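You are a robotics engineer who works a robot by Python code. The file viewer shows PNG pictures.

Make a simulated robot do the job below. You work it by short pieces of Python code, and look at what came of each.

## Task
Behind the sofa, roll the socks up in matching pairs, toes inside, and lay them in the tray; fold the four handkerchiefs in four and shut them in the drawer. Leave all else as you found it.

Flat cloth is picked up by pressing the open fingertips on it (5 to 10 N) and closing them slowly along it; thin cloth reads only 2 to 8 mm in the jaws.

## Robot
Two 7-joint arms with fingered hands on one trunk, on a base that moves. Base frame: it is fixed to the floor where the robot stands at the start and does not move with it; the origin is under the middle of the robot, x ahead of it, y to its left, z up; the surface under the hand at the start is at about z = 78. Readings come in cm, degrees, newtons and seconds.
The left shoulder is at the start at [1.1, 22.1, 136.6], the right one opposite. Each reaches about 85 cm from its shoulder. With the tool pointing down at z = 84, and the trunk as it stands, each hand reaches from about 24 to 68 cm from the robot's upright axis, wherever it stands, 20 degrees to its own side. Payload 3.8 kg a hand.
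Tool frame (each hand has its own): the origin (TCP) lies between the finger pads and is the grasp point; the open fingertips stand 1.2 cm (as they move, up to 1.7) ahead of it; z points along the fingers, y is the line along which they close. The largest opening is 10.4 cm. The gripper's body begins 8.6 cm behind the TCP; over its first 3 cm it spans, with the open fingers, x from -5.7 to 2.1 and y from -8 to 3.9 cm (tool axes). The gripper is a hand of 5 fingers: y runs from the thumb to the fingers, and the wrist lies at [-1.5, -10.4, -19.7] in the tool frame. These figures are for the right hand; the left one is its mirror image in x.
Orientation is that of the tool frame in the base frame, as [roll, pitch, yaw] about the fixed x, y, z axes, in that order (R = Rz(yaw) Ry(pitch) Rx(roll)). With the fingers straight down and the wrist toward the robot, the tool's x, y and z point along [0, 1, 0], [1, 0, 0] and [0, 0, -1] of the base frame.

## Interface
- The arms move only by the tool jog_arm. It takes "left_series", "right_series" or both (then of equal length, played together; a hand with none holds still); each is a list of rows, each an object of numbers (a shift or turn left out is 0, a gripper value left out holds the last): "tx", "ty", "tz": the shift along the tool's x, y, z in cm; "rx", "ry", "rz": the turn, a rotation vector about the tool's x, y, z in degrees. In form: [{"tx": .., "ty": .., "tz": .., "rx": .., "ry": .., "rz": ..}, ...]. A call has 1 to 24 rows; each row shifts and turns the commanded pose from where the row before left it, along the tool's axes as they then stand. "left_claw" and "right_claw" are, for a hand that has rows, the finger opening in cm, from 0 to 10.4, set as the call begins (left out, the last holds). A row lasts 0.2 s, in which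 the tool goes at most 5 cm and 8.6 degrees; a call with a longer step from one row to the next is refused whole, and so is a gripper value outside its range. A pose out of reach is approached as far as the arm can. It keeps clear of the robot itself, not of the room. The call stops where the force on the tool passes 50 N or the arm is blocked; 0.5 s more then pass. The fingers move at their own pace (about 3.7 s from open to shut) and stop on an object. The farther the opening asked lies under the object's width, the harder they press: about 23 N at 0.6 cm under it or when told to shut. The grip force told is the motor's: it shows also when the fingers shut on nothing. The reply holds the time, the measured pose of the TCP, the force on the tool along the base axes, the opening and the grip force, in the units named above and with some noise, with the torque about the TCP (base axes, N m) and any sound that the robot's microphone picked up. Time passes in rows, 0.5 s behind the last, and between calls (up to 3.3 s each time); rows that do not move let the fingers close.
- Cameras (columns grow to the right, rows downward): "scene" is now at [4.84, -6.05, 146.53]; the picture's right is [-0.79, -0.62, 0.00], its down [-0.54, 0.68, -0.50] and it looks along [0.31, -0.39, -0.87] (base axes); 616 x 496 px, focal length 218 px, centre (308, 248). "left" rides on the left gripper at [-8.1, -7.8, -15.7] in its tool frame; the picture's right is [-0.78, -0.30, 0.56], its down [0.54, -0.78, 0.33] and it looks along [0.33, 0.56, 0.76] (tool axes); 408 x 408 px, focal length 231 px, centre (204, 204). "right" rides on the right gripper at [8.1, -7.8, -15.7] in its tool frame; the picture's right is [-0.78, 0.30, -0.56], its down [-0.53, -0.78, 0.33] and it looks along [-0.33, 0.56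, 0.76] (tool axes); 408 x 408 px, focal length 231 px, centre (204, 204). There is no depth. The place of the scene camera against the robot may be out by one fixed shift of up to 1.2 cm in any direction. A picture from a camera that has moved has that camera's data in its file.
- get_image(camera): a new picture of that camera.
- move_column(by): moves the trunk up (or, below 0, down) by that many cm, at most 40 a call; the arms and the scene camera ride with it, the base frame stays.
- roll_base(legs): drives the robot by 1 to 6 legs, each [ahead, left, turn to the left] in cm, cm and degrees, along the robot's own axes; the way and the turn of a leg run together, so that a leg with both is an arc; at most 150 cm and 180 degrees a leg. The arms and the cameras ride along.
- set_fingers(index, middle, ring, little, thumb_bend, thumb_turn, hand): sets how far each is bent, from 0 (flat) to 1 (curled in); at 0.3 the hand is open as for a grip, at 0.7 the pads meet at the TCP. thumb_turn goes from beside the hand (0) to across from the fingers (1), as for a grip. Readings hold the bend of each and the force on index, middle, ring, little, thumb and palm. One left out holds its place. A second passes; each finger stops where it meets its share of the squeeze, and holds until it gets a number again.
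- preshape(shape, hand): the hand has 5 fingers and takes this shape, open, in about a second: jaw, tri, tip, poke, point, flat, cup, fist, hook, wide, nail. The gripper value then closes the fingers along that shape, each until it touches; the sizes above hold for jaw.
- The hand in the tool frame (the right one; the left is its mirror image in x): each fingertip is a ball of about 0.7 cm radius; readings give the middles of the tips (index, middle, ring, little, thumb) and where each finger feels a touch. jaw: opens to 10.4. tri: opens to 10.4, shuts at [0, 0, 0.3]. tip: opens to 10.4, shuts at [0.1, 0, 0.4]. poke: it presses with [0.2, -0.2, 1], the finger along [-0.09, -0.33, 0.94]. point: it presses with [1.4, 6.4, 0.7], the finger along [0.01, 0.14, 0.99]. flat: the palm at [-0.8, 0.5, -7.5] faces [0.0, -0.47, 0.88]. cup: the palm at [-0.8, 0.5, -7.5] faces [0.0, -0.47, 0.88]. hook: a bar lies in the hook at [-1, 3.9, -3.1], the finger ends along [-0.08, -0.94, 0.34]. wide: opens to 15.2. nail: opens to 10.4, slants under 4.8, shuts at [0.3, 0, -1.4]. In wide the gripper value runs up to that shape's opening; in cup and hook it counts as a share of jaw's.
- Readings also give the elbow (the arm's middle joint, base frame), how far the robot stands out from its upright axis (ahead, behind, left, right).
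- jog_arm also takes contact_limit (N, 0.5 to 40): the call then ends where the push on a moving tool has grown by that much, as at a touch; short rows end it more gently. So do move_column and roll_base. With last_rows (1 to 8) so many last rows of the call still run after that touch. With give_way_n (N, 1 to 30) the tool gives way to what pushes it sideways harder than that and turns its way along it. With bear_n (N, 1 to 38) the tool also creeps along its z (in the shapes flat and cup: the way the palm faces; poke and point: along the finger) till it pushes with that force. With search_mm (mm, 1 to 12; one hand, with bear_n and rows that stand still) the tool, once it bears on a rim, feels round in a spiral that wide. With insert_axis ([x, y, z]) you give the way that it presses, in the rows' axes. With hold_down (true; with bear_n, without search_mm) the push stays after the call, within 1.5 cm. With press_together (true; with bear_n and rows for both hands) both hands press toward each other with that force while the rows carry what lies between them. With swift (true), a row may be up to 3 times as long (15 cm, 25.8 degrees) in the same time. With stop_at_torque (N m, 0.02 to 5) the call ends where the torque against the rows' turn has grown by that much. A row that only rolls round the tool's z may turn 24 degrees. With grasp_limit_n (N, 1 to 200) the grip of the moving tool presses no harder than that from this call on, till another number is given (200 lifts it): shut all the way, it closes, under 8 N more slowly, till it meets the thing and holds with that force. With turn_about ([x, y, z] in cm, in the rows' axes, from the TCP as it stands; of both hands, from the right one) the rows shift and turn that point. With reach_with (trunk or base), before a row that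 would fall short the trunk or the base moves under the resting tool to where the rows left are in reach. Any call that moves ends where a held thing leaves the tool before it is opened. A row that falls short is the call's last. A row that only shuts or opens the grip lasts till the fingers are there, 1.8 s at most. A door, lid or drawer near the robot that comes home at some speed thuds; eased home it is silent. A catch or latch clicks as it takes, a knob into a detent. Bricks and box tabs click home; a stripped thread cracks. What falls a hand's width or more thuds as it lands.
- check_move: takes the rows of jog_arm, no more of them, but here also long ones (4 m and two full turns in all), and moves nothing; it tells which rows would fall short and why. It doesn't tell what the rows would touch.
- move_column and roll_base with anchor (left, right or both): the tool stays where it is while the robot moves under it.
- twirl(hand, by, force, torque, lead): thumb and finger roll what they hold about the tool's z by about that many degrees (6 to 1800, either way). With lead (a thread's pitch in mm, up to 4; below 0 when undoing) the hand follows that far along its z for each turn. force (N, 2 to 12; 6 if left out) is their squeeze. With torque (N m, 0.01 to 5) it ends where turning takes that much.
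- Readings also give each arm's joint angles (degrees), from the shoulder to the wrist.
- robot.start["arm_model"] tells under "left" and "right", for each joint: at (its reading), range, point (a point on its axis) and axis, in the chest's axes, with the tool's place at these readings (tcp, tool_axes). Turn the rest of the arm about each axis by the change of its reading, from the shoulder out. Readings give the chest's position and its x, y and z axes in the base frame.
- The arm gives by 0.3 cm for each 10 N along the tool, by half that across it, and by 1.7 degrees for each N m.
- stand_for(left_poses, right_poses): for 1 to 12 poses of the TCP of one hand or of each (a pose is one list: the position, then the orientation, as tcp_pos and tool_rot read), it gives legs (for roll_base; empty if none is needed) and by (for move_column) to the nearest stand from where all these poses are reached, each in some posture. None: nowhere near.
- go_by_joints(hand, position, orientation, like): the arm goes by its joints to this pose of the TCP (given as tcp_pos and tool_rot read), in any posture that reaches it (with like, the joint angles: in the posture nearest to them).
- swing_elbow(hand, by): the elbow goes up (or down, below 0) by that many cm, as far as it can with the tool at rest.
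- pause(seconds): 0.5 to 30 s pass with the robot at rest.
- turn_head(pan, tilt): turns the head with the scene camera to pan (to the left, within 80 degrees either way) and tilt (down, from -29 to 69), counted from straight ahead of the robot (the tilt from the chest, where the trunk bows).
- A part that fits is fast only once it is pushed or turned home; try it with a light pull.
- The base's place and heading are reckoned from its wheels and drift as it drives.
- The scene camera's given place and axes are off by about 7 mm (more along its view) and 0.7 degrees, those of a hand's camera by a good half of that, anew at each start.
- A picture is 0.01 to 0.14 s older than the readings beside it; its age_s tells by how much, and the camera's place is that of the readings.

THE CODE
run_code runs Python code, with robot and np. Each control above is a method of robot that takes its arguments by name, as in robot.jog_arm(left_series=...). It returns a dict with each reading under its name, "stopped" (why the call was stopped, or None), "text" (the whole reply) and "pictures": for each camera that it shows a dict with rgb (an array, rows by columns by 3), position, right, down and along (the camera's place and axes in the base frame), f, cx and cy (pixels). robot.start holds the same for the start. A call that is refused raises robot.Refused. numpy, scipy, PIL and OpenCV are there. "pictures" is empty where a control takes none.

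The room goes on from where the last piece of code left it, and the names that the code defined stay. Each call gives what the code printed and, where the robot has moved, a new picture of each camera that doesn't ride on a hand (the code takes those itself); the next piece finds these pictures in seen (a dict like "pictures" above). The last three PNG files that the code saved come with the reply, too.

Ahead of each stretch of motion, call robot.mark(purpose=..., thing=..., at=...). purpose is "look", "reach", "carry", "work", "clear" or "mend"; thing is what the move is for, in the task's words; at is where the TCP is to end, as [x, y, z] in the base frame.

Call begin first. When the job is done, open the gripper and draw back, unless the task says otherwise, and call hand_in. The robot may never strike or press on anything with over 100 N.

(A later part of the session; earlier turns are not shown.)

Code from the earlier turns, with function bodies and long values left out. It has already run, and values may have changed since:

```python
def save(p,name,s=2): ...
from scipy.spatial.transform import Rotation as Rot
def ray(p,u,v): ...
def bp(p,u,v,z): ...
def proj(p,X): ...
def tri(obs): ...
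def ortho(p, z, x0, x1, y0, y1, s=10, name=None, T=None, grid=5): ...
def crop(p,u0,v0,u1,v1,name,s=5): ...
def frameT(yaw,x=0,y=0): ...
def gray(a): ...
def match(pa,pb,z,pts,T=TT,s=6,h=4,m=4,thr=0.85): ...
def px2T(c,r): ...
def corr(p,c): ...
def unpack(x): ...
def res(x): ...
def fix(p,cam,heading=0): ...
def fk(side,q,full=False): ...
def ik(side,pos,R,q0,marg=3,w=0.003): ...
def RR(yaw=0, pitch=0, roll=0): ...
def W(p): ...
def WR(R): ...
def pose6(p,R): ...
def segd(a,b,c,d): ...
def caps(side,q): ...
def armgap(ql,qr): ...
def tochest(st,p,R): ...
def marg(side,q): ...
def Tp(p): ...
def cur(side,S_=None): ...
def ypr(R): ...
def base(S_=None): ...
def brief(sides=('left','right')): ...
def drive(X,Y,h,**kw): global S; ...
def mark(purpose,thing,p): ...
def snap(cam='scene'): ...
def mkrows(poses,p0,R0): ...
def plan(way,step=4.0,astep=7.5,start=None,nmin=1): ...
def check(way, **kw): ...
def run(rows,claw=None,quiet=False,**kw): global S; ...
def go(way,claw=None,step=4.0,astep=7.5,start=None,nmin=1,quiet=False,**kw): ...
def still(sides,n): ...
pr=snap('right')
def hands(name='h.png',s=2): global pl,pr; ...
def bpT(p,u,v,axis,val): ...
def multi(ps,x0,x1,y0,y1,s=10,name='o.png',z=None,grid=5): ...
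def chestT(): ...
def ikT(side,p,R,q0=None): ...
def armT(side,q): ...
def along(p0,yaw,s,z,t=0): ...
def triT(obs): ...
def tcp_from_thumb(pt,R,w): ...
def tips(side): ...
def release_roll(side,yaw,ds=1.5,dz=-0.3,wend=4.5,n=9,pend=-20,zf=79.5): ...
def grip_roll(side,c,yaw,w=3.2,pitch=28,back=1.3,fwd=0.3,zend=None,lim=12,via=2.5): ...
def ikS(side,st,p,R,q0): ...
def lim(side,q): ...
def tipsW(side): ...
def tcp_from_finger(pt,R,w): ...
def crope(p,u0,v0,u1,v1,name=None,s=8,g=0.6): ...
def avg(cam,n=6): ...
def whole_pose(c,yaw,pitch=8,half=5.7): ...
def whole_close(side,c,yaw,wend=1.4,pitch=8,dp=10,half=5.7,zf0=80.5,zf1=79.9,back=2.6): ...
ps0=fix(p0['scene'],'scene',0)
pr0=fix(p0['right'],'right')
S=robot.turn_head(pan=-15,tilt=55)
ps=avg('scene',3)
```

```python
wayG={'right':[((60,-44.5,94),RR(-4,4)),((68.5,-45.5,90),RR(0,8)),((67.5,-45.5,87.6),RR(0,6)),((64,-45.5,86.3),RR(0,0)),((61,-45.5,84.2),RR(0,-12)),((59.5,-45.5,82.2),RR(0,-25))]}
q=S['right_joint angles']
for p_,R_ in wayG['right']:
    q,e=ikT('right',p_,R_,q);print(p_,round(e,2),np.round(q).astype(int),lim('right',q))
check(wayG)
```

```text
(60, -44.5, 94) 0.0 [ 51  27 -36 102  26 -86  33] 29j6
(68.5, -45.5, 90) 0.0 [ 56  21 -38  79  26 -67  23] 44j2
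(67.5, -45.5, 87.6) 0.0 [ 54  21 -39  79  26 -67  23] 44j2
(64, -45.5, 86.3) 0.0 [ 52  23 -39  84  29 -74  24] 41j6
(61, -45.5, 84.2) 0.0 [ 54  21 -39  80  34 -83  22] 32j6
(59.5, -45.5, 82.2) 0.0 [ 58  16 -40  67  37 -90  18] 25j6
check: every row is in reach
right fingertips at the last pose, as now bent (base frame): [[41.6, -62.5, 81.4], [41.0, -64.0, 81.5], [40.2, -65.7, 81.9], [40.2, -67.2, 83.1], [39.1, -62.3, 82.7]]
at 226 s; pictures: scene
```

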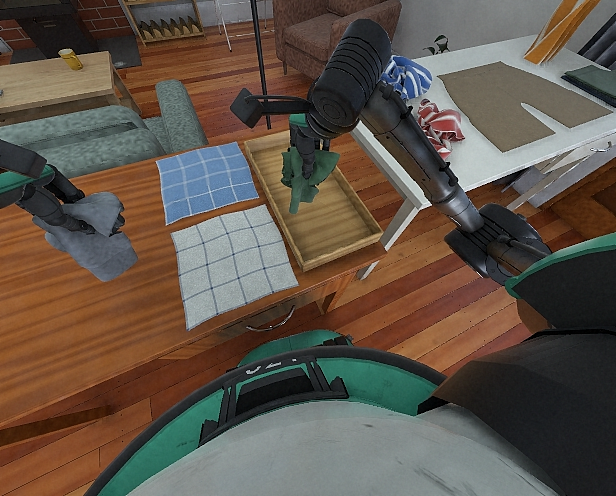

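```python
mark('carry','green sock roll',(59.5,-45.5,82.2))
go({'right':wayG['right'][:2]},step=3.5,quiet=True)
go({'right':wayG['right'][2:5]},step=1.2,astep=4)
ps=avg('scene',3);pr=snap('right');crop(ps,240,110,350,230,'a.png',8);crop(pr,60,140,320,380,'b.png',4)
```

```text
t 230.5 stopped: None base [  3.7 -22.5  -9.8] chest [  4.5 -22.3 116.6] bow 7.2
  right [ 61.02 -45.53  84.16] ypr [ -0.  -11.4  -0.1] F [-0.1 -0.1 -0.8] w 0.72 g 12.3 ff [0.0, 0.0, 0.0, 0.0, 0.1, 0.0] q [53, 22, -39, 80, 33, -83, 22]
  ! right joints allow a turn about the tool's z of: [90.0, -70.0]
at 231 s; pictures: scene, a.png, b.png
```

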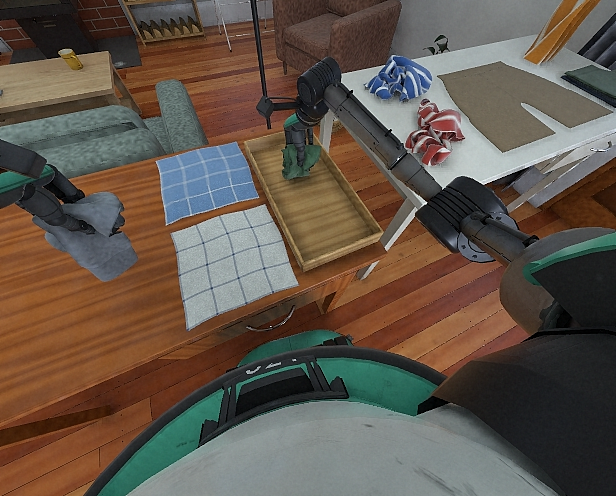

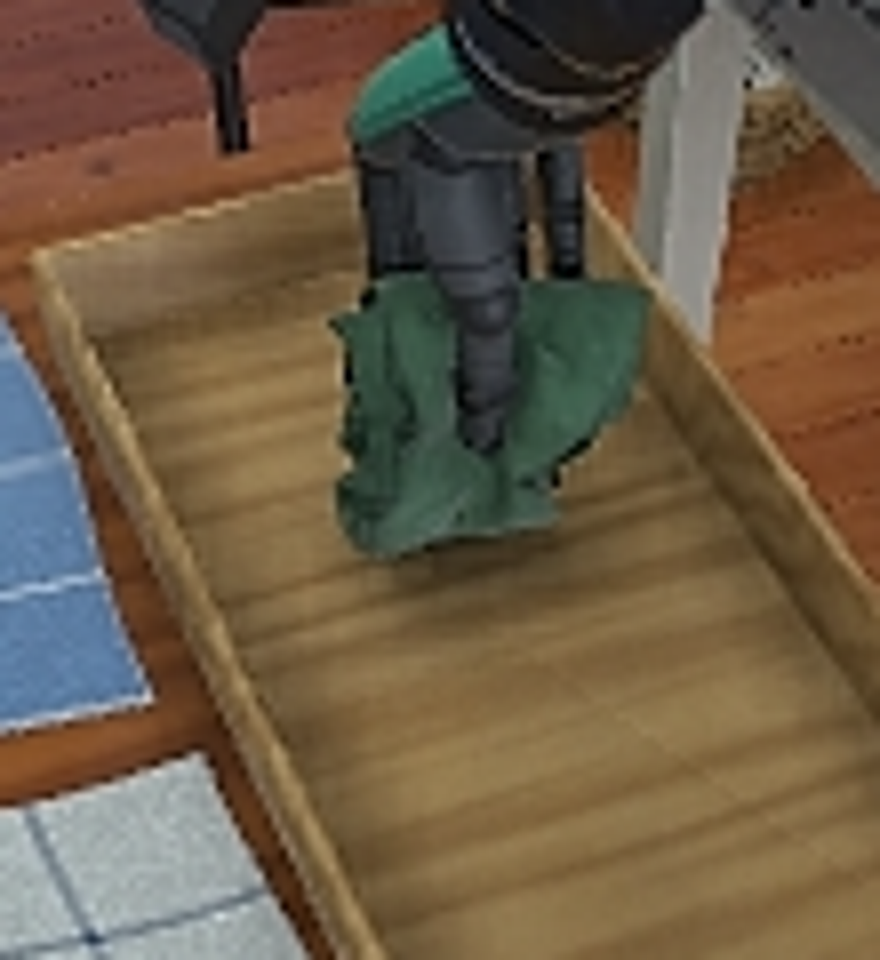

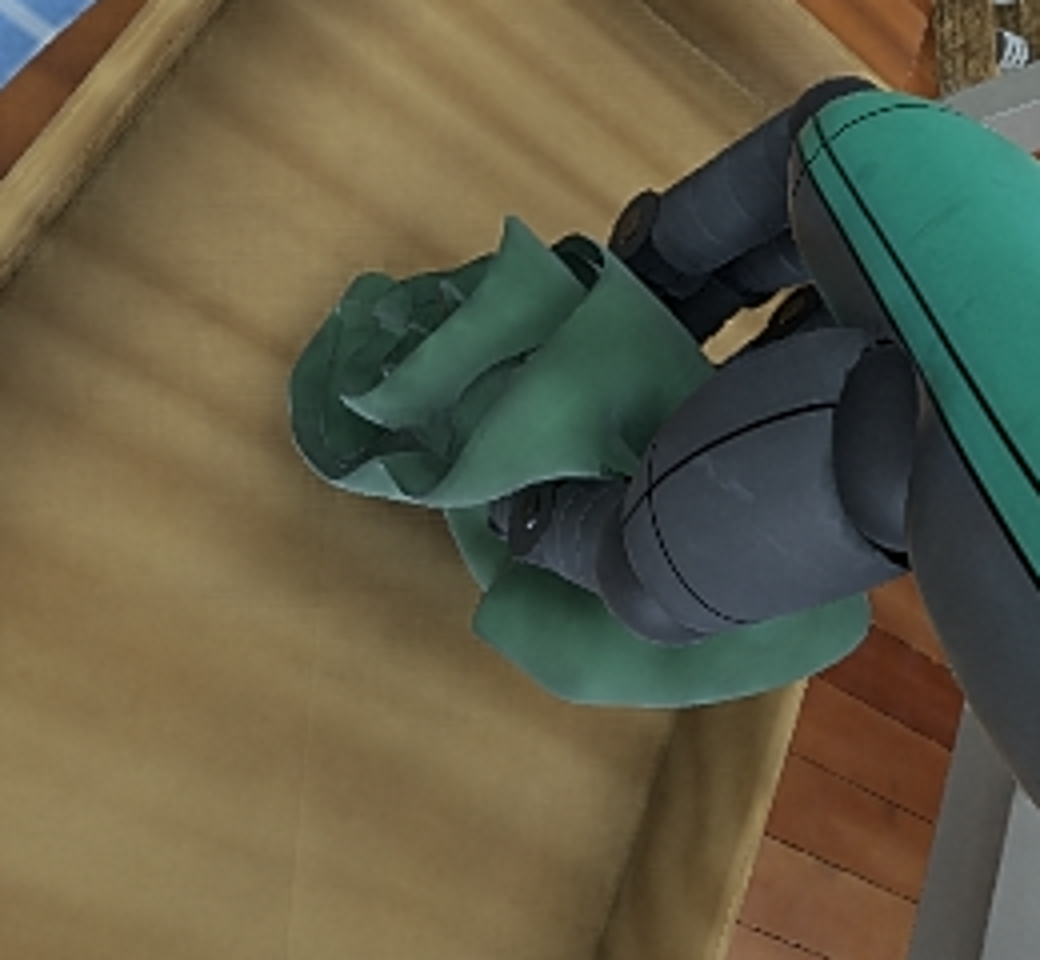

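```python
go({'right':[((60.2,-45.3,82.4),RR(0,-26,8))]},step=0.8,astep=4,contact_limit=6)
mark('clear','green sock roll',(60.5,-45.3,82.6))
go({'right':[((60.2,-45.3,82.4),RR(0,-22,8)),((60.4,-45.3,82.6),RR(0,-12,6))]},claw={'right':7.5},nmin=13)
ps=avg('scene',3);pr=snap('right');crop(ps,240,110,350,230,'a.png',8);crop(pr,60,140,320,380,'b.png',4);print(tips('right').round(1))
```

```text
t 232.2 stopped: None base [  3.7 -22.5  -9.8] chest [  4.5 -22.3 116.6] bow 7.2
  right [ 60.25 -45.26  82.41] ypr [  0.1 -26.    7.9] F [ 0.3 -0.3 -0.3] w 0.67 g 11.4 ff [0.1, 0.0, 0.0, 0.0, 0.0, 0.1] q [59, 16, -36, 62, 42, -89, 17]
  ! right joints allow a turn about the tool's z of: [70.0, -50.0]
t 235.1 stopped: None base [  3.7 -22.5  -9.8] chest [  4.5 -22.3 116.6] bow 7.2
  right [ 60.36 -45.33  82.64] ypr [ -0.3 -12.    5.9] F [-0.3 -0.4  0. ] w 7.54 g 0.0 ff [0.1, 0.0, 0.0, 0.0, 0.0, 0.1] q [50, 22, -36, 80, 36, -80, 22]
  ! right joints allow a turn about the tool's z of: [90.0, -70.0]
[[ 64.8 -44.7  81.4]
 [ 64.7 -46.3  81.2]
 [ 64.7 -48.   81.4]
 [ 64.9 -49.6  82.5]
 [ 55.9 -45.3  83.3]]
at 235 s; pictures: scene, a.png, b.png
```

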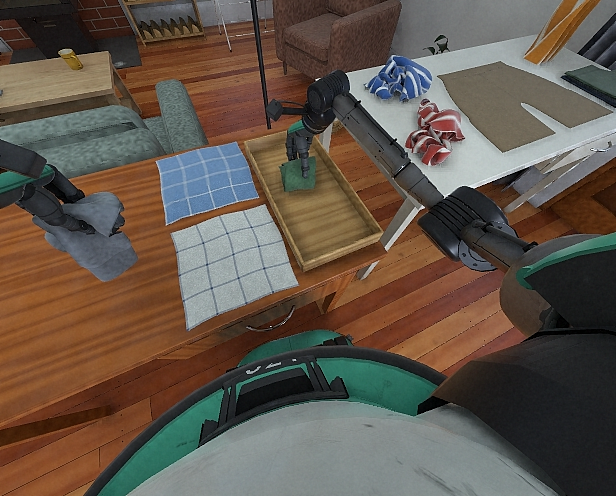

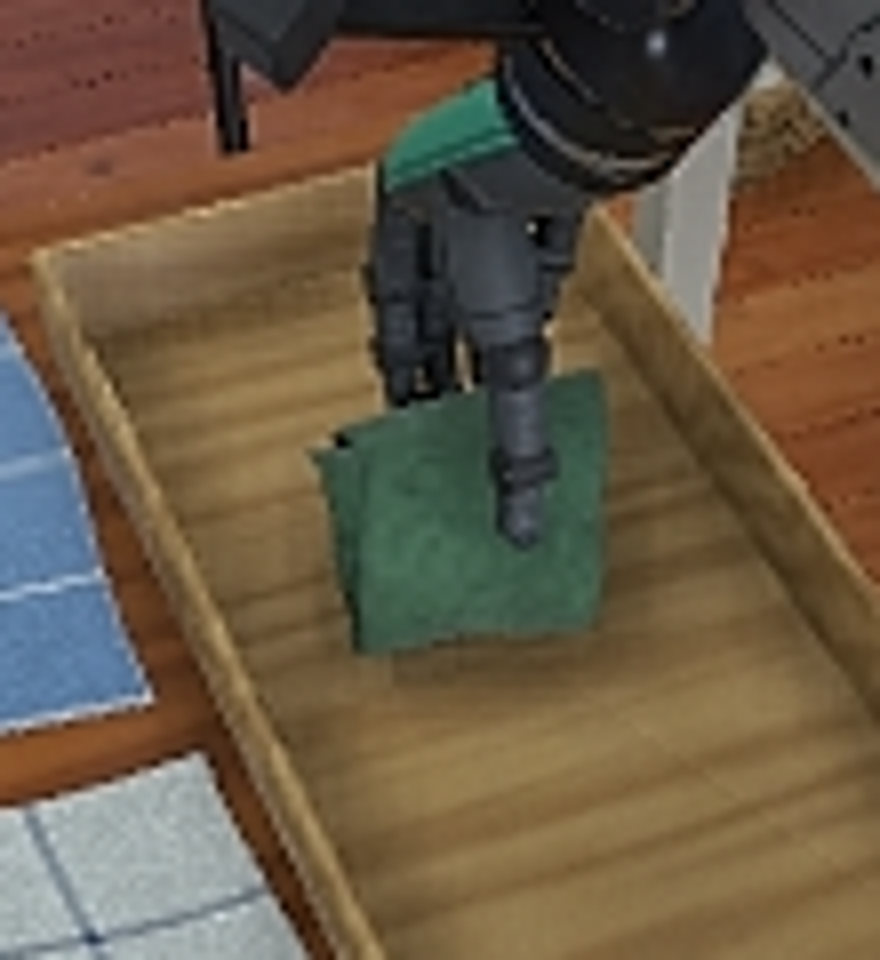

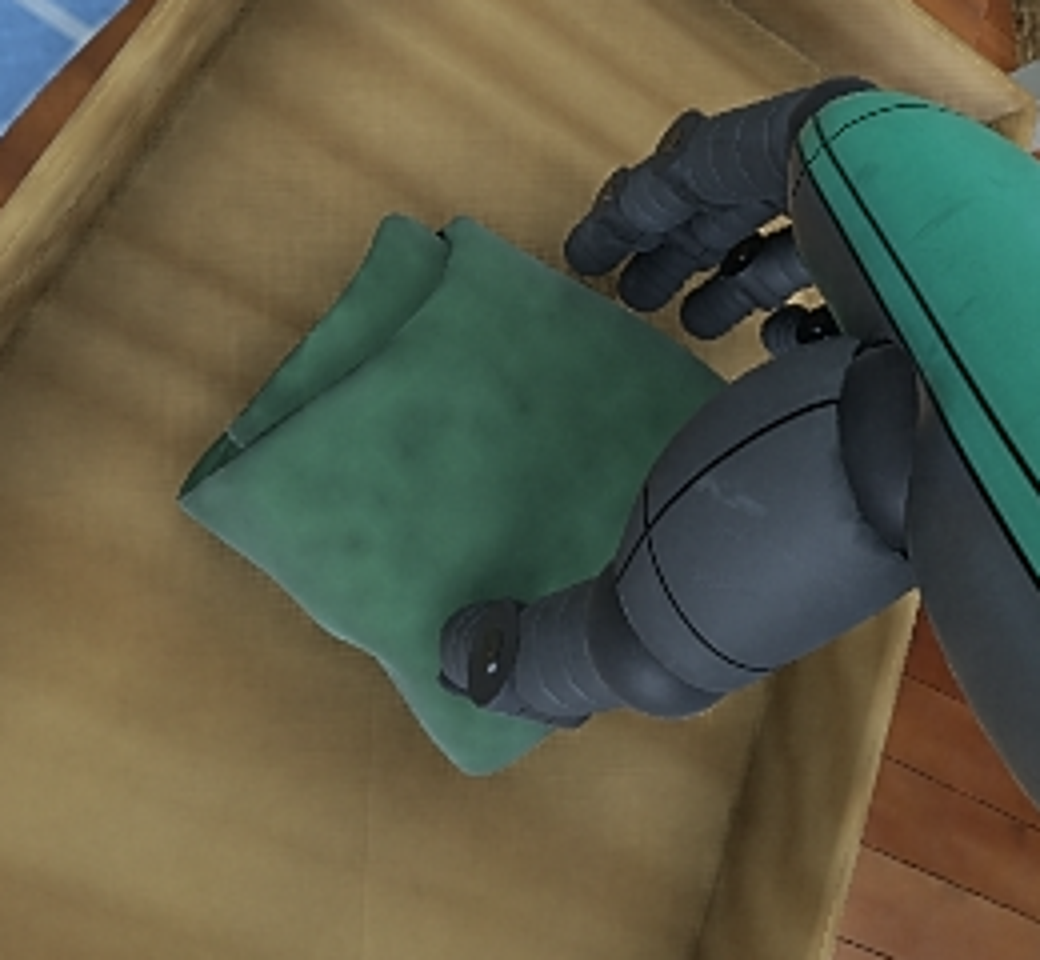

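```python
pl=snap('left')
print(triT([(ps,20+600/7,170+775/7),(pl,487/2,657/2)]),triT([(ps,20+825/7,170+620/7),(pl,533/2,535/2)]),triT([(ps,20+88/7,170+345/7),(pl,487/2,657/2)])[1],cur('left')[0])
crop(pl,140,160,290,350,'b.png',5)
def sim(way,start=None,n=None,q0=None):
    rows=plan(way,start=start);Q={s:np.array((q0 or {}).get(s,S[s+'_joint angles']),float) for s in ('left','right')};P={s:(start or {}).get(s) or cur(s) for s in way};out=[]
    for i in range(len(next(iter(rows.values())))):
        o=f'{i:2d}'
        for s in way:
            r=rows[s][i];p,R=P[s];p=p+R@[r['tx'],r['ty'],r['tz']];R=R@Rot.from_rotvec([r['rx'],r['ry'],r['rz']],degrees=True).as_matrix();P[s]=(p,R)
            Q[s],e=ikT(s,p,R,Q[s]);o+=f' {s[0]} {p.round(0)} e{e:.1f} {lim(s,Q[s])} {np.round(Q[s]).astype(int)}'
        o+=f' gap {armgap(Q["left"],Q["right"]):.1f}';out.append(o)
    print('\n'.join(out[::n or 2]+[out[-1]]));return Q
way={'right':[((60.6,-45.5,88),RR(0,-8,3)),((54,-58,97),RR(-15,0)),((42,-76,98),RR(-30,0))],
     'left':[((51,-8,95),RR(-5,0)),((53,-27,95),RR(-5,3)),((52,-45,91),RR(-4,6))]}
_=sim(way)
```

```text
(array([44.83,  2.6 , 83.72]), np.float64(1.2)) (array([49.59, -2.36, 81.04]), np.float64(3.8)) 42.6 [50.42763386 -2.53973292 94.99      ]
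 0 r [ 61. -45.  87.] e0.0 32j6 [ 52  23 -35  85  35 -83  23] l [51. -6. 95.] e0.0 7j4 [ 111   79 -107  137   55  -70   70] gap 23.8
 2 r [ 60. -48.  92.] e0.0 26j6 [ 52  27 -33  94  34 -89  28] l [ 52. -14.  95.] e0.0 12j4 [ 109   61 -105  132   53  -75   83] gap 16.2
 4 r [ 56. -54.  96.] e0.0 22j6 [ 49  36 -26 104  35 -93  30] l [ 53. -22.  95.] e0.0 21j4 [ 107   44 -103  123   53  -79   91] gap 11.9
 6 r [ 53. -60.  97.] e0.0 22j6 [ 42  44 -18 111  37 -93  32] l [ 53. -29.  95.] e0.0 30j4 [ 106   29 -102  114   53  -81   95] gap 9.2
 8 r [ 49. -66.  98.] e0.0 23j6 [ 32  52  -6 114  41 -92  32] l [ 53. -36.  94.] e0.0 32j6 [ 103   16 -101  103   52  -83   98] gap 8.1
10 r [ 44. -72.  98.] e0.0 24j6 [ 18  55  11 115  44 -91  28] l [ 52. -42.  92.] e0.0 26j2 [ 101    3 -102   90   51  -83  100] gap 9.0
11 r [ 42. -76.  98.] e0.0 24j6 [ 12  54  21 114  45 -91  24] l [ 52. -45.  91.] e0.0 20j2 [  99   -3 -103   84   50  -82  100] gap 10.2
at 235 s; pictures: b.png
```

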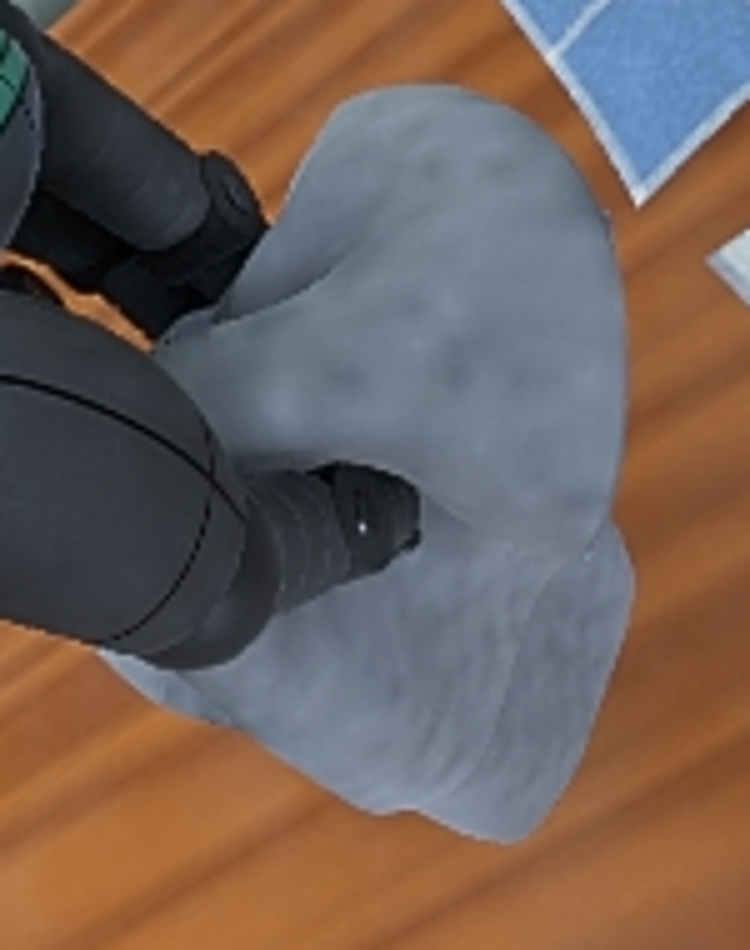

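```python
mark('carry','grey sock roll',(42.5,-46,82.4))
way={'right':[((60.6,-45.5,88),RR(0,-8,3)),((54,-58,97),RR(-15,0)),((46,-71,98),RR(-25,0)),((42,-77,98),RR(-30,0))],
     'left':[((51,-7,96),RR(-5,0)),((53,-25,97),RR(-5,3)),((53.5,-42,96),RR(-5,6)),((53.5,-46,92.8),RR(-4,8))]}
go(way,step=3.8,quiet=True)
go({'left':[((52.5,-46,90.2),RR(-3,8)),((49,-46,88.7),RR(-2,4)),((45.3,-46,86.3),RR(-2,-4)),((43.3,-46,84.4),RR(-2,-14))]},step=1.2,astep=4)
ps=avg('scene',3);pl=snap('left');crop(ps,240,130,400,280,'a.png',6);crop(pl,90,120,380,380,'b.png',4)
```

```text
t 241.3 stopped: None base [  3.7 -22.5  -9.8] chest [  4.5 -22.3 116.6] bow 7.2
  left [ 43.27 -46.04  84.36] ypr [ -2.1 -13.9   0.1] F [-0.  -0.2  0. ] w 0.0 g 12.1 ff [0.1, 0.0, 0.0, 0.0, 0.1, 0.0] q [80, -5, -90, 80, 49, -91, 94]
  ! left joints allow a turn about the tool's z of: [140.0, -40.0]
at 241 s; pictures: scene, a.png, b.png
```

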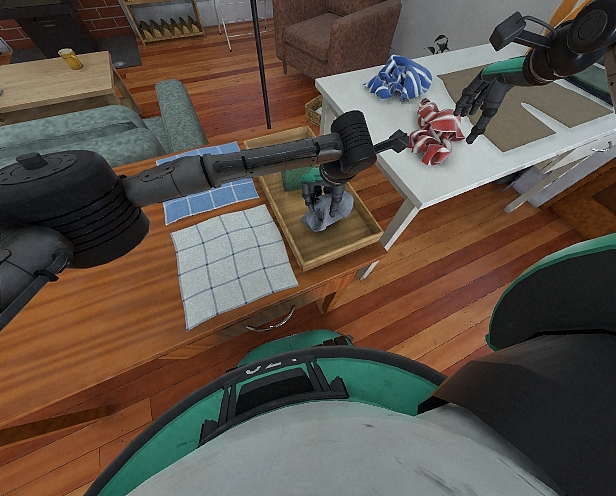

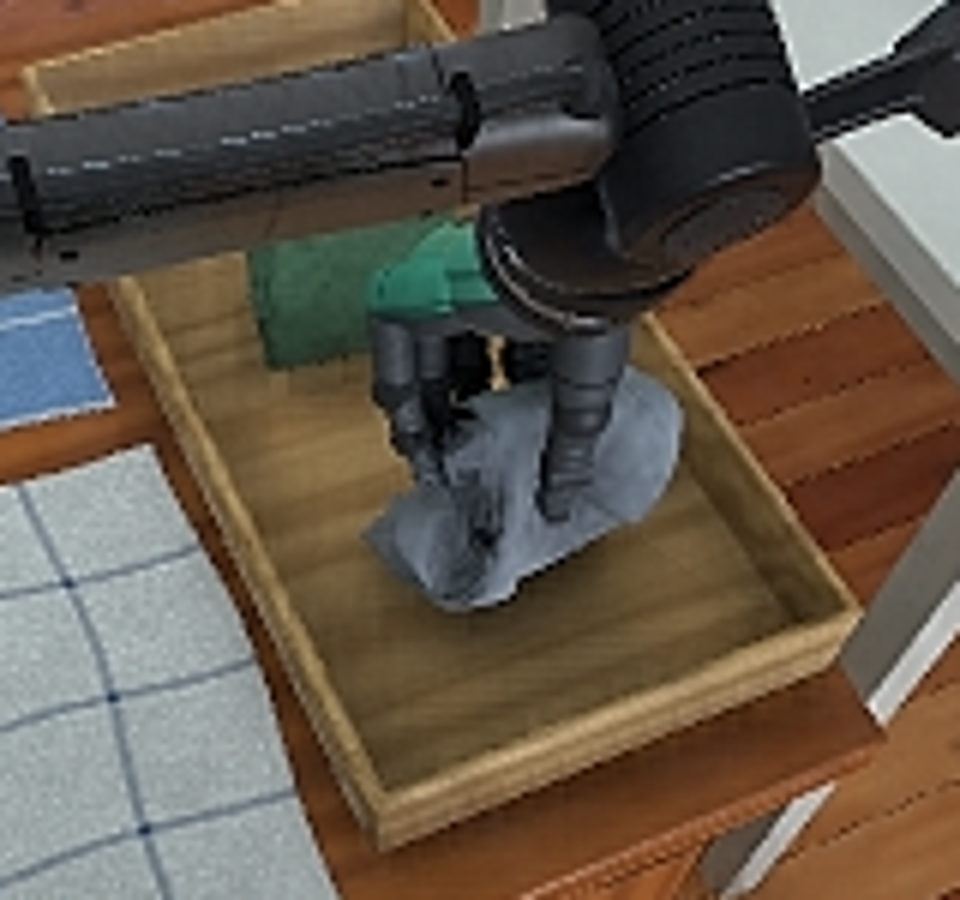

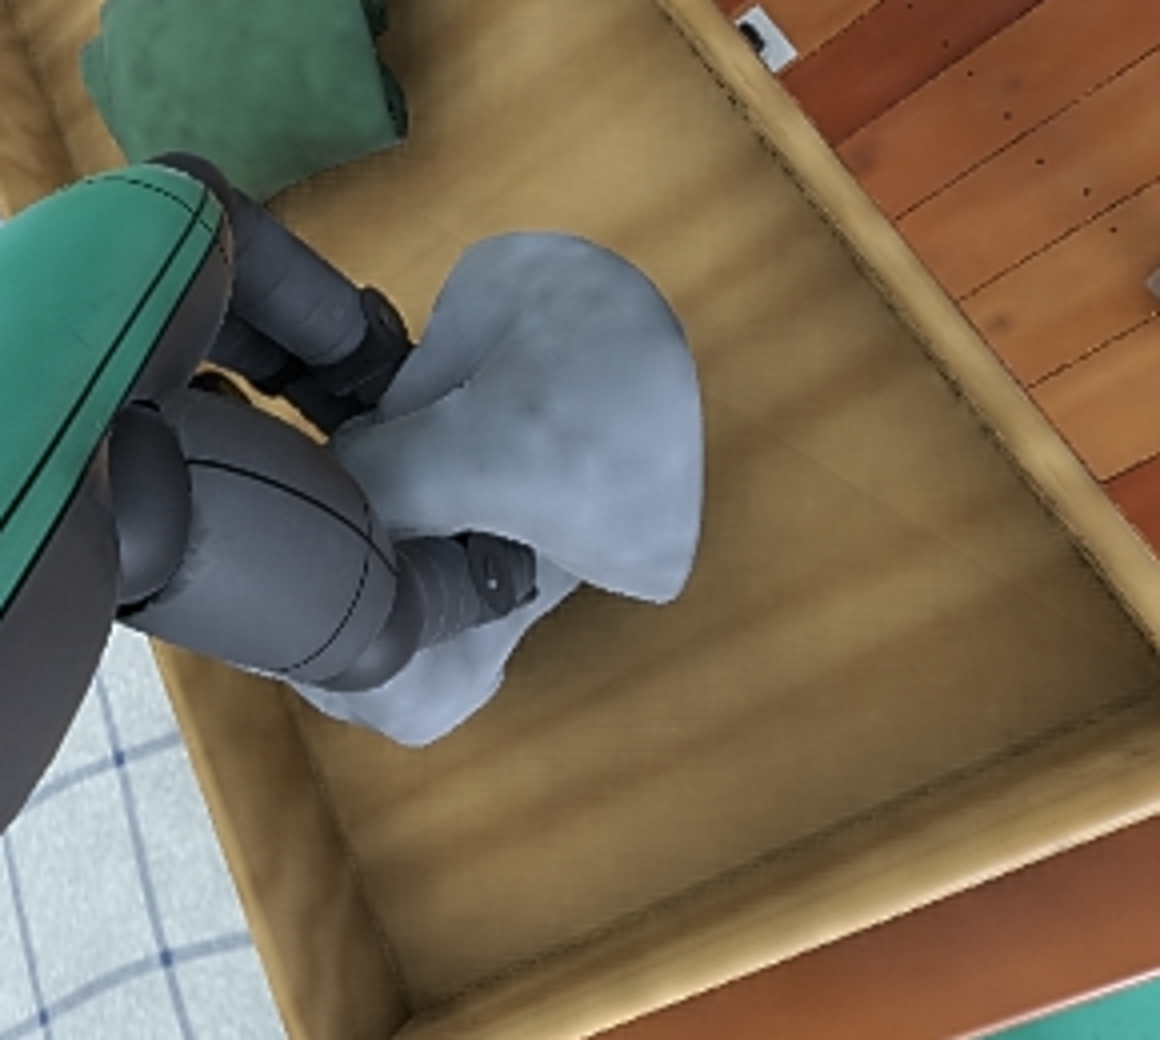

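```python
go({'left':[((42.6,-45.8,82.5),RR(-2,-30,8))]},step=0.8,astep=4,contact_limit=6)
mark('clear','grey sock roll',(42.9,-45.8,82.7))
go({'left':[((42.6,-45.8,82.5),RR(-2,-25,8)),((42.9,-45.8,82.7),RR(-2,-13,6))]},claw={'left':7.5},nmin=14)
ps=avg('scene',3);pl=snap('left');crop(ps,240,130,400,280,'a.png',6);crop(pl,90,120,380,380,'b.png',4);print(tips('left').round(1))
```

```text
t 242.8 stopped: None base [  3.7 -22.5  -9.8] chest [  4.5 -22.3 116.6] bow 7.3
  left [ 42.6  -45.78  82.55] ypr [ -1.7 -30.    8.3] F [-0.1 -0.5  0.1] w 0.0 g 12.5 ff [0.0, 0.1, 0.0, 0.0, 0.0, 0.1] q [78, -13, -86, 60, 61, -94, 76]
  ! left joints allow a turn about the tool's z of: [100.0, -20.0]
t 246.5 stopped: None base [  3.7 -22.5  -9.8] chest [  4.5 -22.3 116.6] bow 7.2
  left [ 42.97 -45.82  82.63] ypr [ -2.2 -13.2   5.9] F [-0.2 -0.2  0.1] w 7.52 g 0.2 ff [0.0, 0.1, 0.0, 0.1, 0.1, 0.0] q [80, -9, -92, 75, 49, -92, 91]
  ! left joints allow a turn about the tool's z of: [130.0, -30.0]
[[ 47.2 -46.5  81.2]
 [ 47.3 -44.9  81.3]
 [ 47.6 -43.3  81.8]
 [ 48.  -41.9  83.3]
 [ 38.4 -45.6  83.4]]
at 247 s; pictures: scene, a.png, b.png
```

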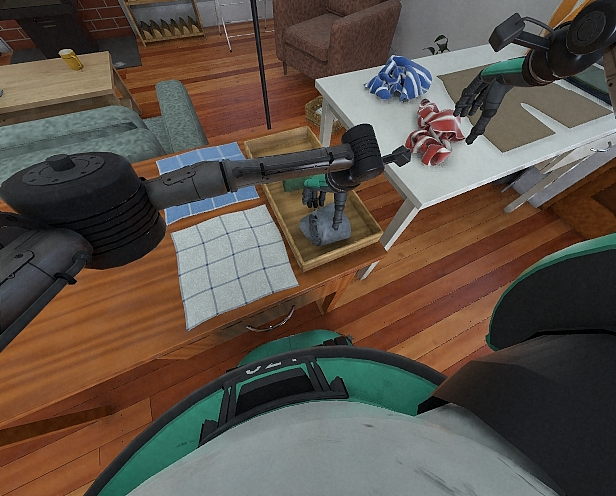

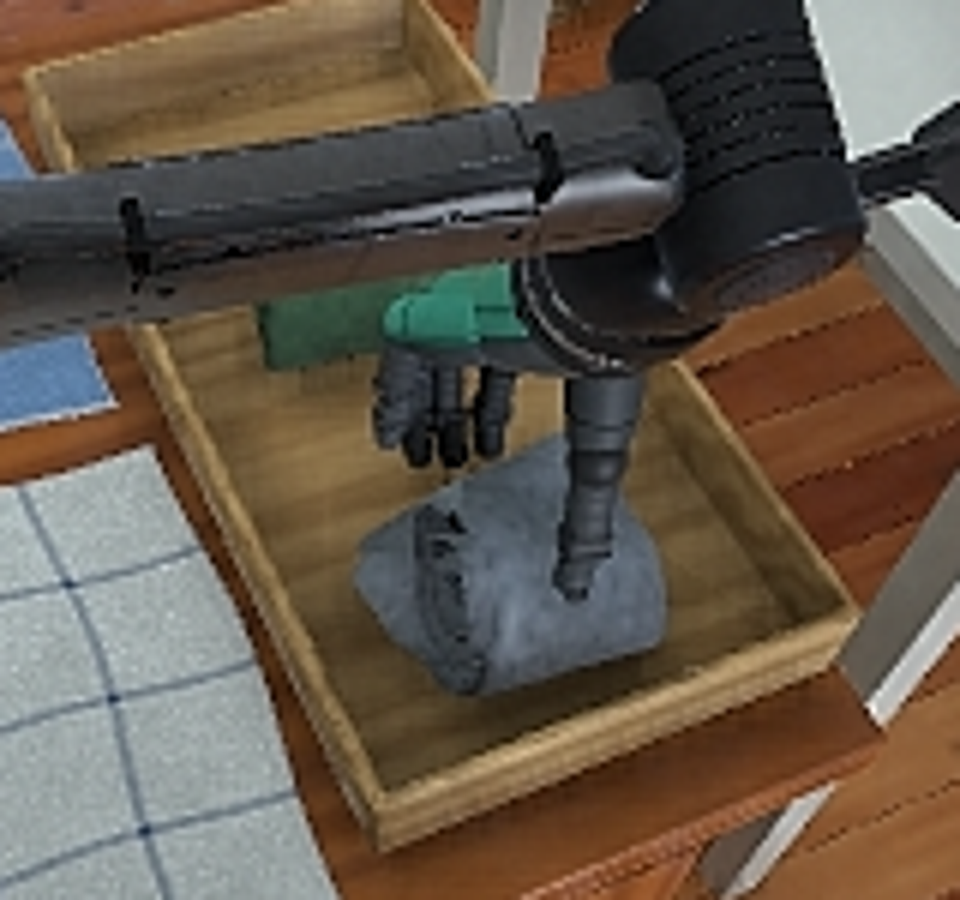

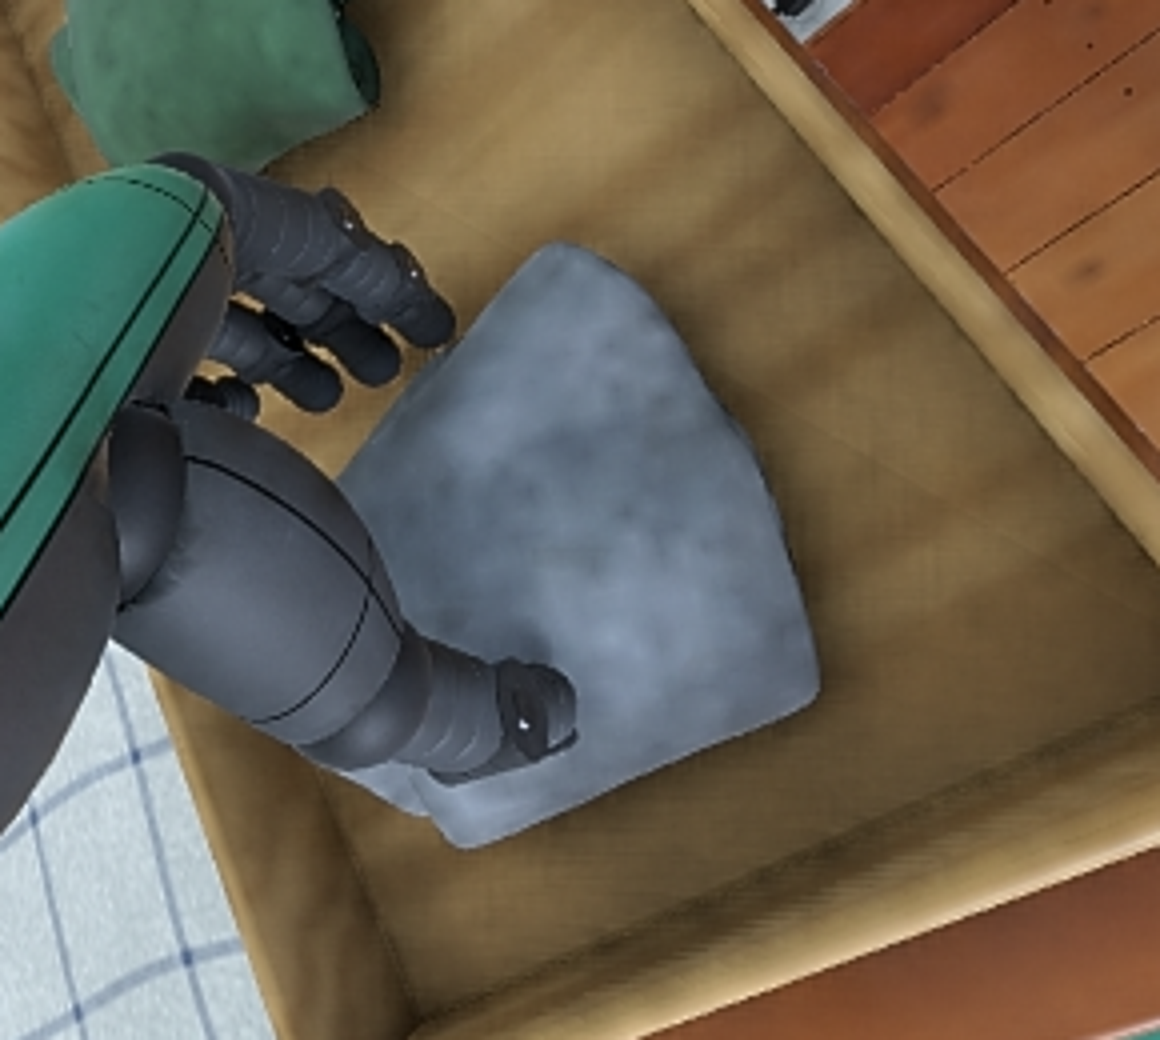

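```python
way={'left':[((43.2,-45.8,88.5),RR(-8,-8,3)),((48,-34,93),RR(-40,0)),((51.5,-23,90),RR(-75,0)),((52,-20.6,85),RR(-90,0))],
     'right':[((41,-74,98),RR(-20,0)),((36,-58,96),RR(20,0)),((33,-33,92),RR(65,0)),((32.6,-20.2,85),RR(90,0))]}
Q=sim(way)
check(way)
def seq(side,poses,q):
    for p_,R_ in poses:
        q,e=ikT(side,p_,R_,q);print(' ',side,np.round(p_,1),ypr(R_).round(),'e',round(e,2),np.round(q).astype(int),lim(side,q),'elbow',armT(side,q)[3].round())
    return q
ql=seq('left',[((52,-20.6,79),RR(-90,0)),((52,-12,92),RR(-90,10)),((52,6,80),RR(-90,25))],Q['left'])
qr=seq('right',[((32.6,-20.2,79),RR(90,0)),((32.6,-12,92),RR(90,-10)),((32.6,6,80),RR(90,-25))],Q['right'])
print(armgap(ql,qr))
```

```text
0 l [ 43. -46.  87.] e0.0 17j2 [ 83  -6 -90  83  49 -94  90] r [ 41. -75.  98.] e0.0 28j6 [  6  58  24 115  52 -87  21] gap 9.5
 2 l [ 44. -44.  91.] e0.0 25j6 [ 87   2 -89  94  48 -90  83] r [ 40. -70.  98.] e0.0 22j4 [  1  54  29 122  59 -88  10] gap 7.6
 4 l [ 46. -39.  92.] e0.0 33j6 [ 88  17 -87 107  49 -82  72] r [ 38. -64.  97.] e0.0 14j4 [ -3  51  31 130  65 -88   1] gap 11.5
 6 l [ 48. -34.  93.] e0.0 28j4 [ 88  32 -86 116  51 -70  57] r [ 36. -58.  96.] e0.0 7j4 [ -5  49  28 137  70 -88  -5] gap 16.4
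 8 l [ 49. -30.  93.] e0.0 27j4 [ 87  42 -86 117  60 -61  39] r [ 35. -50.  95.] e0.4 3j4 [ -1  51  16 141  73 -86  -7] gap 18.1
10 l [ 51. -26.  92.] e0.0 29j4 [ 86  49 -86 115  71 -54  17] r [ 34. -42.  94.] e1.3 3j4 [ 14  47  -6 141  72 -89  -9] gap 15.2
12 l [ 51. -23.  90.] e0.0 33j4 [ 83  53 -84 111  84 -51  -6] r [ 33. -34.  92.] e0.7 3j4 [ 23  38 -24 141  64 -92 -12] gap 12.7
14 l [ 52. -22.  88.] e0.0 37j4 [ 80  53 -84 107  92 -51 -24] r [ 33. -27.  89.] e0.0 8j4 [ 27  29 -40 136  57 -90 -18] gap 11.0
16 l [ 52. -21.  85.] e0.0 42j4 [ 77  52 -83 102  98 -52 -39] r [ 33. -20.  85.] e0.0 20j4 [ 31  20 -51 124  55 -87 -29] gap 9.1
16 l [ 52. -21.  85.] e0.0 42j4 [ 77  52 -83 102  98 -52 -39] r [ 33. -20.  85.] e0.0 20j4 [ 31  20 -51 124  55 -87 -29] gap 9.1
check: every row is in reach
left fingertips at the last pose, as now bent (base frame): [[39.9, -40.9, 84.6], [41.5, -41.5, 84.6], [43.0, -42.0, 84.9], [44.4, -42.5, 86.3], [43.5, -32.5, 84.7]]
right fingertips at the last pose, as now bent (base frame): [[25.1, -25.6, 84.8], [26.7, -26.2, 84.8], [28.2, -26.7, 85.2], [29.6, -27.3, 86.5], [22.6, -34.3, 84.9]]
  left [ 52.  -20.6  79. ] [-90.  -0.   0.] e 0.0 [ 71  49 -86  97  97 -47 -44] 47j4 elbow [ 35.  15. 107.]
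  left [ 52 -12  92] [-90.  10.   0.] e 0.0 [ 74  70 -74 107 119 -56 -58] 37j4 elbow [ 28.  23. 112.]
  left [52  6 80] [-90.  25.  -0.] e 0.0 [  51   75  -71   73  154  -71 -113] 10j5 elbow [ 25.  25. 109.]
  right [ 32.6 -20.2  79. ] [90. -0.  0.] e 0.0 [ 26  22 -54 118  52 -79 -35] 26j4 elbow [ 14. -55.  90.]
  right [ 32.6 -12.   92. ] [ 90. -10.   0.] e 0.0 [  45   -3  -59  113   49 -103  -14] 12j6 elbow [ 24. -44.  94.]
  right [32.6  6.  80. ] [ 90. -25.  -0.] e 5.09 [ 62 -20 -90  77  54 -69  -3] 3j2 elbow [ 28. -36. 101.]
11.309280927648114
at 247 s; pictures: scene
```

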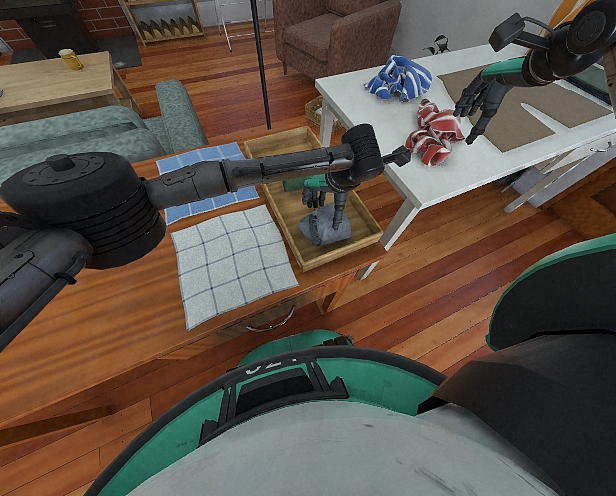

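```python
def seqS(side,st,poses,q,pr_=True):
    o=[]
    for p_,R_ in poses:
        q,e=ikS(side,st,p_,R_,q);o.append(f'{e:.1f}/{lim(side,q)}')
    if pr_: print('  ',side,' '.join(o),np.round(q).astype(int))
    return q
for st in [(3.7,-22.5,-9.8),(2,-12,0),(2,-16,0),(0,-12,0)]:
  for xl,xr in ((52,32.6),(32.6,52)):
    print(st,xl,xr)
    ql=seqS('left',st,[((xl,-20.6,79),RR(-90,0)),((xl,-14,92),RR(-90,10)),((xl,-7,80),RR(-90,25)),((xl,7,80),RR(-90,25))],Q['left'])
    qr=seqS('right',st,[((xr,-20.2,79),RR(90,0)),((xr,-14,92),RR(90,-10)),((xr,-7,80),RR(90,-25)),((xr,7,80),RR(90,-25))],Q['right'])
    print('   gap',round(armgap(ql,qr),1))
```

```text
(3.7, -22.5, -9.8) 52 32.6
   left 0.0/47j4 0.0/37j4 0.0/19j5 0.0/11j5 [  47   74  -66   71  153  -73 -113]
   right 0.0/26j4 0.0/11j6 0.0/10j2 5.7/3j2 [ 61 -20 -90  77  54 -67  -3]
   gap 11.5
(3.7, -22.5, -9.8) 32.6 52
   left 0.0/9j4 2.2/3j4 0.0/8j5 0.0/3j5 [  69  106 -110  109  161  -59 -130]
   right 0.0/26j2 0.0/13j2 2.1/3j2 9.6/3j2 [ 74 -20 -90  55  70 -50 -24]
   gap 8.2
(2, -12, 0) 52 32.6
   left 0.0/38j2 0.0/55j4 0.0/42j5 0.0/33j5 [ 52  50 -59  71 131 -69 -95]
   right 0.0/16j4 0.0/11j4 0.0/16j6 0.0/11j2 [ 47 -12 -70  84  37 -95 -12]
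   gap 9.4
(2, -12, 0) 32.6 52
   left 0.0/29j4 0.0/11j4 0.0/22j4 0.0/19j5 [  30   83  -61  115  145  -46 -107]
   right 0.0/33j6 0.0/17j6 0.0/24j2 1.3/3j2 [ 80 -20 -89  35  82 -67 -35]
   gap 9.2
(2, -16, 0) 52 32.6
   left 0.0/45j2 0.0/53j4 0.0/38j5 0.0/31j5 [ 53  52 -59  66 133 -74 -99]
   right 0.0/17j4 0.0/12j6 0.0/17j6 0.0/4j2 [ 49 -19 -71  73  37 -92 -13]
   gap 9.4
(2, -16, 0) 32.6 52
   left 0.0/25j4 0.0/8j4 0.0/23j4 0.0/13j5 [  34   87  -66  111  151  -51 -113]
   right 0.0/34j6 0.0/19j6 0.0/17j2 3.3/3j2 [ 80 -20 -90  39  80 -62 -31]
   gap 9.1
(0, -12, 0) 52 32.6
   left 0.0/35j2 0.0/54j2 0.0/42j5 0.0/35j5 [ 55  46 -59  64 129 -72 -96]
   right 0.0/20j4 0.0/13j6 0.0/17j6 0.0/11j2 [ 49 -12 -68  80  38 -94 -15]
   gap 9.4
(0, -12, 0) 32.6 52
   left 0.0/33j4 0.0/15j4 0.0/26j4 0.0/22j5 [  31   80  -60  112  142  -48 -104]
   right 0.0/33j6 0.0/18j6 0.0/21j2 2.1/3j2 [ 81 -20 -90  33  83 -65 -38]
   gap 9.1
at 247 s; pictures: none, as the robot has not moved
```

```python
mark('clear','grey sock roll',(47,-39,93))
go({'left':[((43.2,-45.8,88.5),RR(-6,-8,3)),((47,-39,93),RR(-35,0))],'right':[((42,-75,98),RR(-20,0)),((42,-70,96),RR(10,0))]},quiet=True)
mark('reach','white handkerchief',(52,-20.6,85))
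drive(0.6,-11.5,0)
S=robot.turn_head(pan=-10,tilt=58)
way={'left':[((52,-20.6,85),RR(-90,0))],'right':[((32.6,-20.2,85),RR(90,0))]}
way={'left':[((50,-20.5,90),RR(-65,0)),((52,-20.6,85),RR(-90,0))],'right':[((35,-32,92),RR(62,0)),((32.6,-20.2,85),RR(90,0))]}
Q=sim(way)
ps=avg('scene',3);crop(ps,100,100,460,360,'sc.png',3)
```

```text
t 249.8 stopped: None base [  0.6 -11.1  -0.5] chest [  1.4 -11.3 116.6] bow 7.2
  left [ 46.02 -20.5   92.99] ypr [-25.2   0.2  -0. ] F [-0.1 -0.4 -0.3] w 7.52 g 0.1 ff [0.0, 0.0, 0.0, 0.0, 0.1, 0.0] q [89, 20, -88, 109, 48, -76, 67]
  right [ 46.46 -51.97  95.92] ypr [19.6 -0.   0.3] F [ 0.3 -0.3 -0.2] w 7.54 g 0.1 ff [0.1, 0.0, 0.0, 0.1, 0.1, 0.0] q [6, 57, 22, 112, 70, -83, -10]
 0 l [ 47. -20.  93.] e0.0 36j4 [ 89  22 -88 108  51 -71  59] r [ 44. -48.  96.] e0.0 25j4 [  2  54  25 119  73 -85 -13] gap 17.0
 2 l [ 48. -20.  92.] e0.0 41j4 [ 88  23 -87 103  58 -61  41] r [ 39. -42.  95.] e0.0 14j4 [ -3  51  26 130  77 -87 -18] gap 16.3
 4 l [ 49. -20.  91.] e0.0 46j2 [ 86  23 -87  97  69 -54  19] r [ 36. -35.  93.] e0.0 8j4 [ -4  50  19 136  78 -86 -23] gap 12.3
 6 l [ 51. -21.  89.] e0.0 44j2 [ 84  21 -85  89  80 -53  -5] r [ 34. -29.  91.] e0.0 6j4 [  2  50   3 138  77 -84 -28] gap 10.1
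 8 l [ 52. -21.  87.] e0.0 40j2 [ 80  17 -82  78  90 -55 -29] r [ 33. -23.  87.] e0.0 9j4 [ 11  44 -15 135  72 -85 -35] gap 9.7
 9 l [ 52. -21.  85.] e0.0 38j2 [ 78  15 -81  72  94 -58 -41] r [ 33. -20.  85.] e0.0 13j4 [ 15  40 -23 131  69 -86 -40] gap 9.1
at 251 s; pictures: scene, sc.png
```

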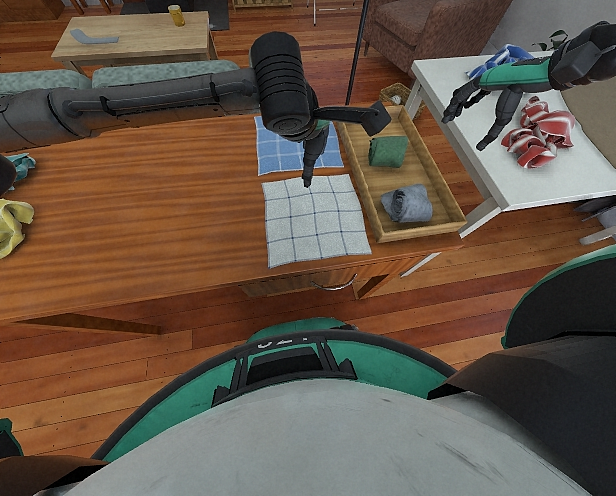

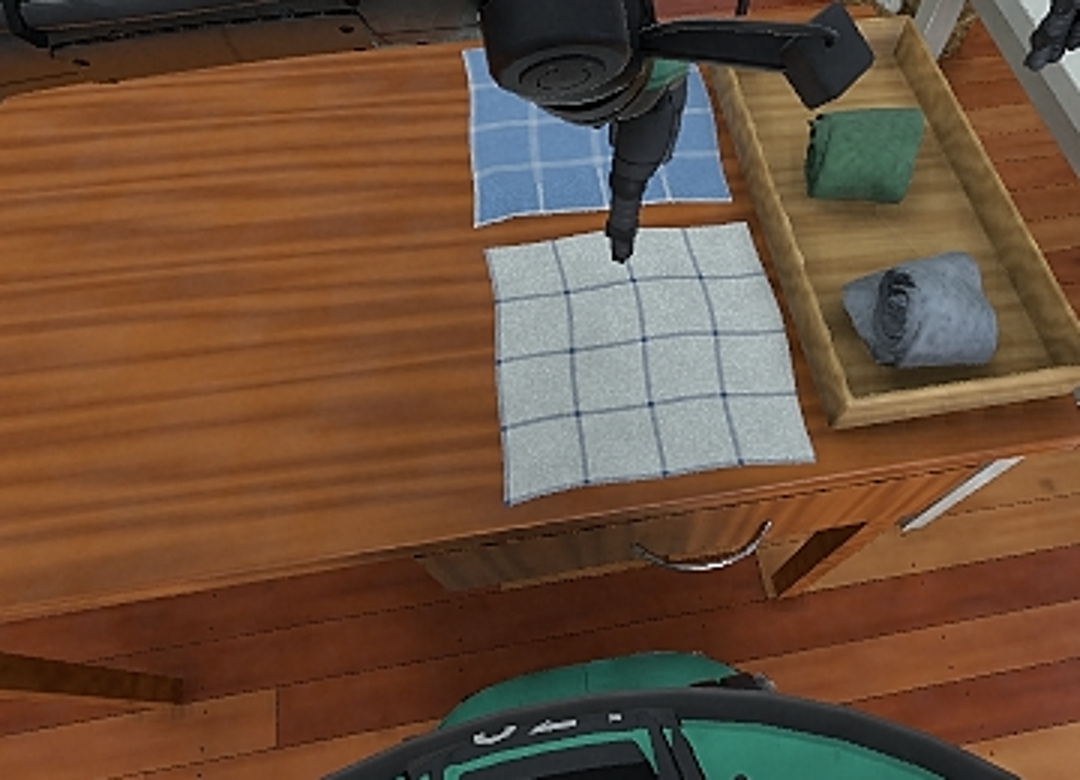

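```python
go(way,claw={'left':3.0,'right':3.0},grasp_limit_n=200)
hands('h.png');ps=avg('scene',2);multi([pl,pr,ps],26,60,-37,-3,s=15,name='o.png')
print(tips('left').round(1));print(tips('right').round(1))
```

```text
t 253.3 stopped: None base [  0.6 -11.1  -0.5] chest [  1.4 -11.  116.5] bow 7.3
  left [ 51.89 -20.55  84.96] ypr [-90.   -0.   -0.3] F [ 0.5  0.2 -0.4] w 3.02 g 0.1 ff [0.0, 0.0, 0.0, 0.0, 0.1, 0.0] q [79, 15, -82, 72, 96, -58, -41]
  right [ 32.64 -20.12  84.94] ypr [89.9 -0.2  0.1] F [-0.  -0.2 -0.1] w 3.01 g 0.0 ff [0.0, 0.1, 0.0, 0.1, 0.1, 0.1] q [17, 43, -26, 131, 71, -83, -39]
  ! left joints allow a turn about the tool's z of: [50.0, -160.0]
  ! right joints allow a turn about the tool's z of: [40.0, -180.0]
[[ 51.3 -22.8  84.5]
 [ 52.9 -22.8  84.6]
 [ 54.6 -22.9  84.9]
 [ 56.2 -23.1  86.2]
 [ 51.9 -18.2  84.7]]
[[ 32.  -17.9  84.5]
 [ 33.7 -17.9  84.5]
 [ 35.3 -17.8  85. ]
 [ 37.  -17.7  86.1]
 [ 32.7 -22.3  84.7]]
at 253 s; pictures: scene, h.png, o.png
```

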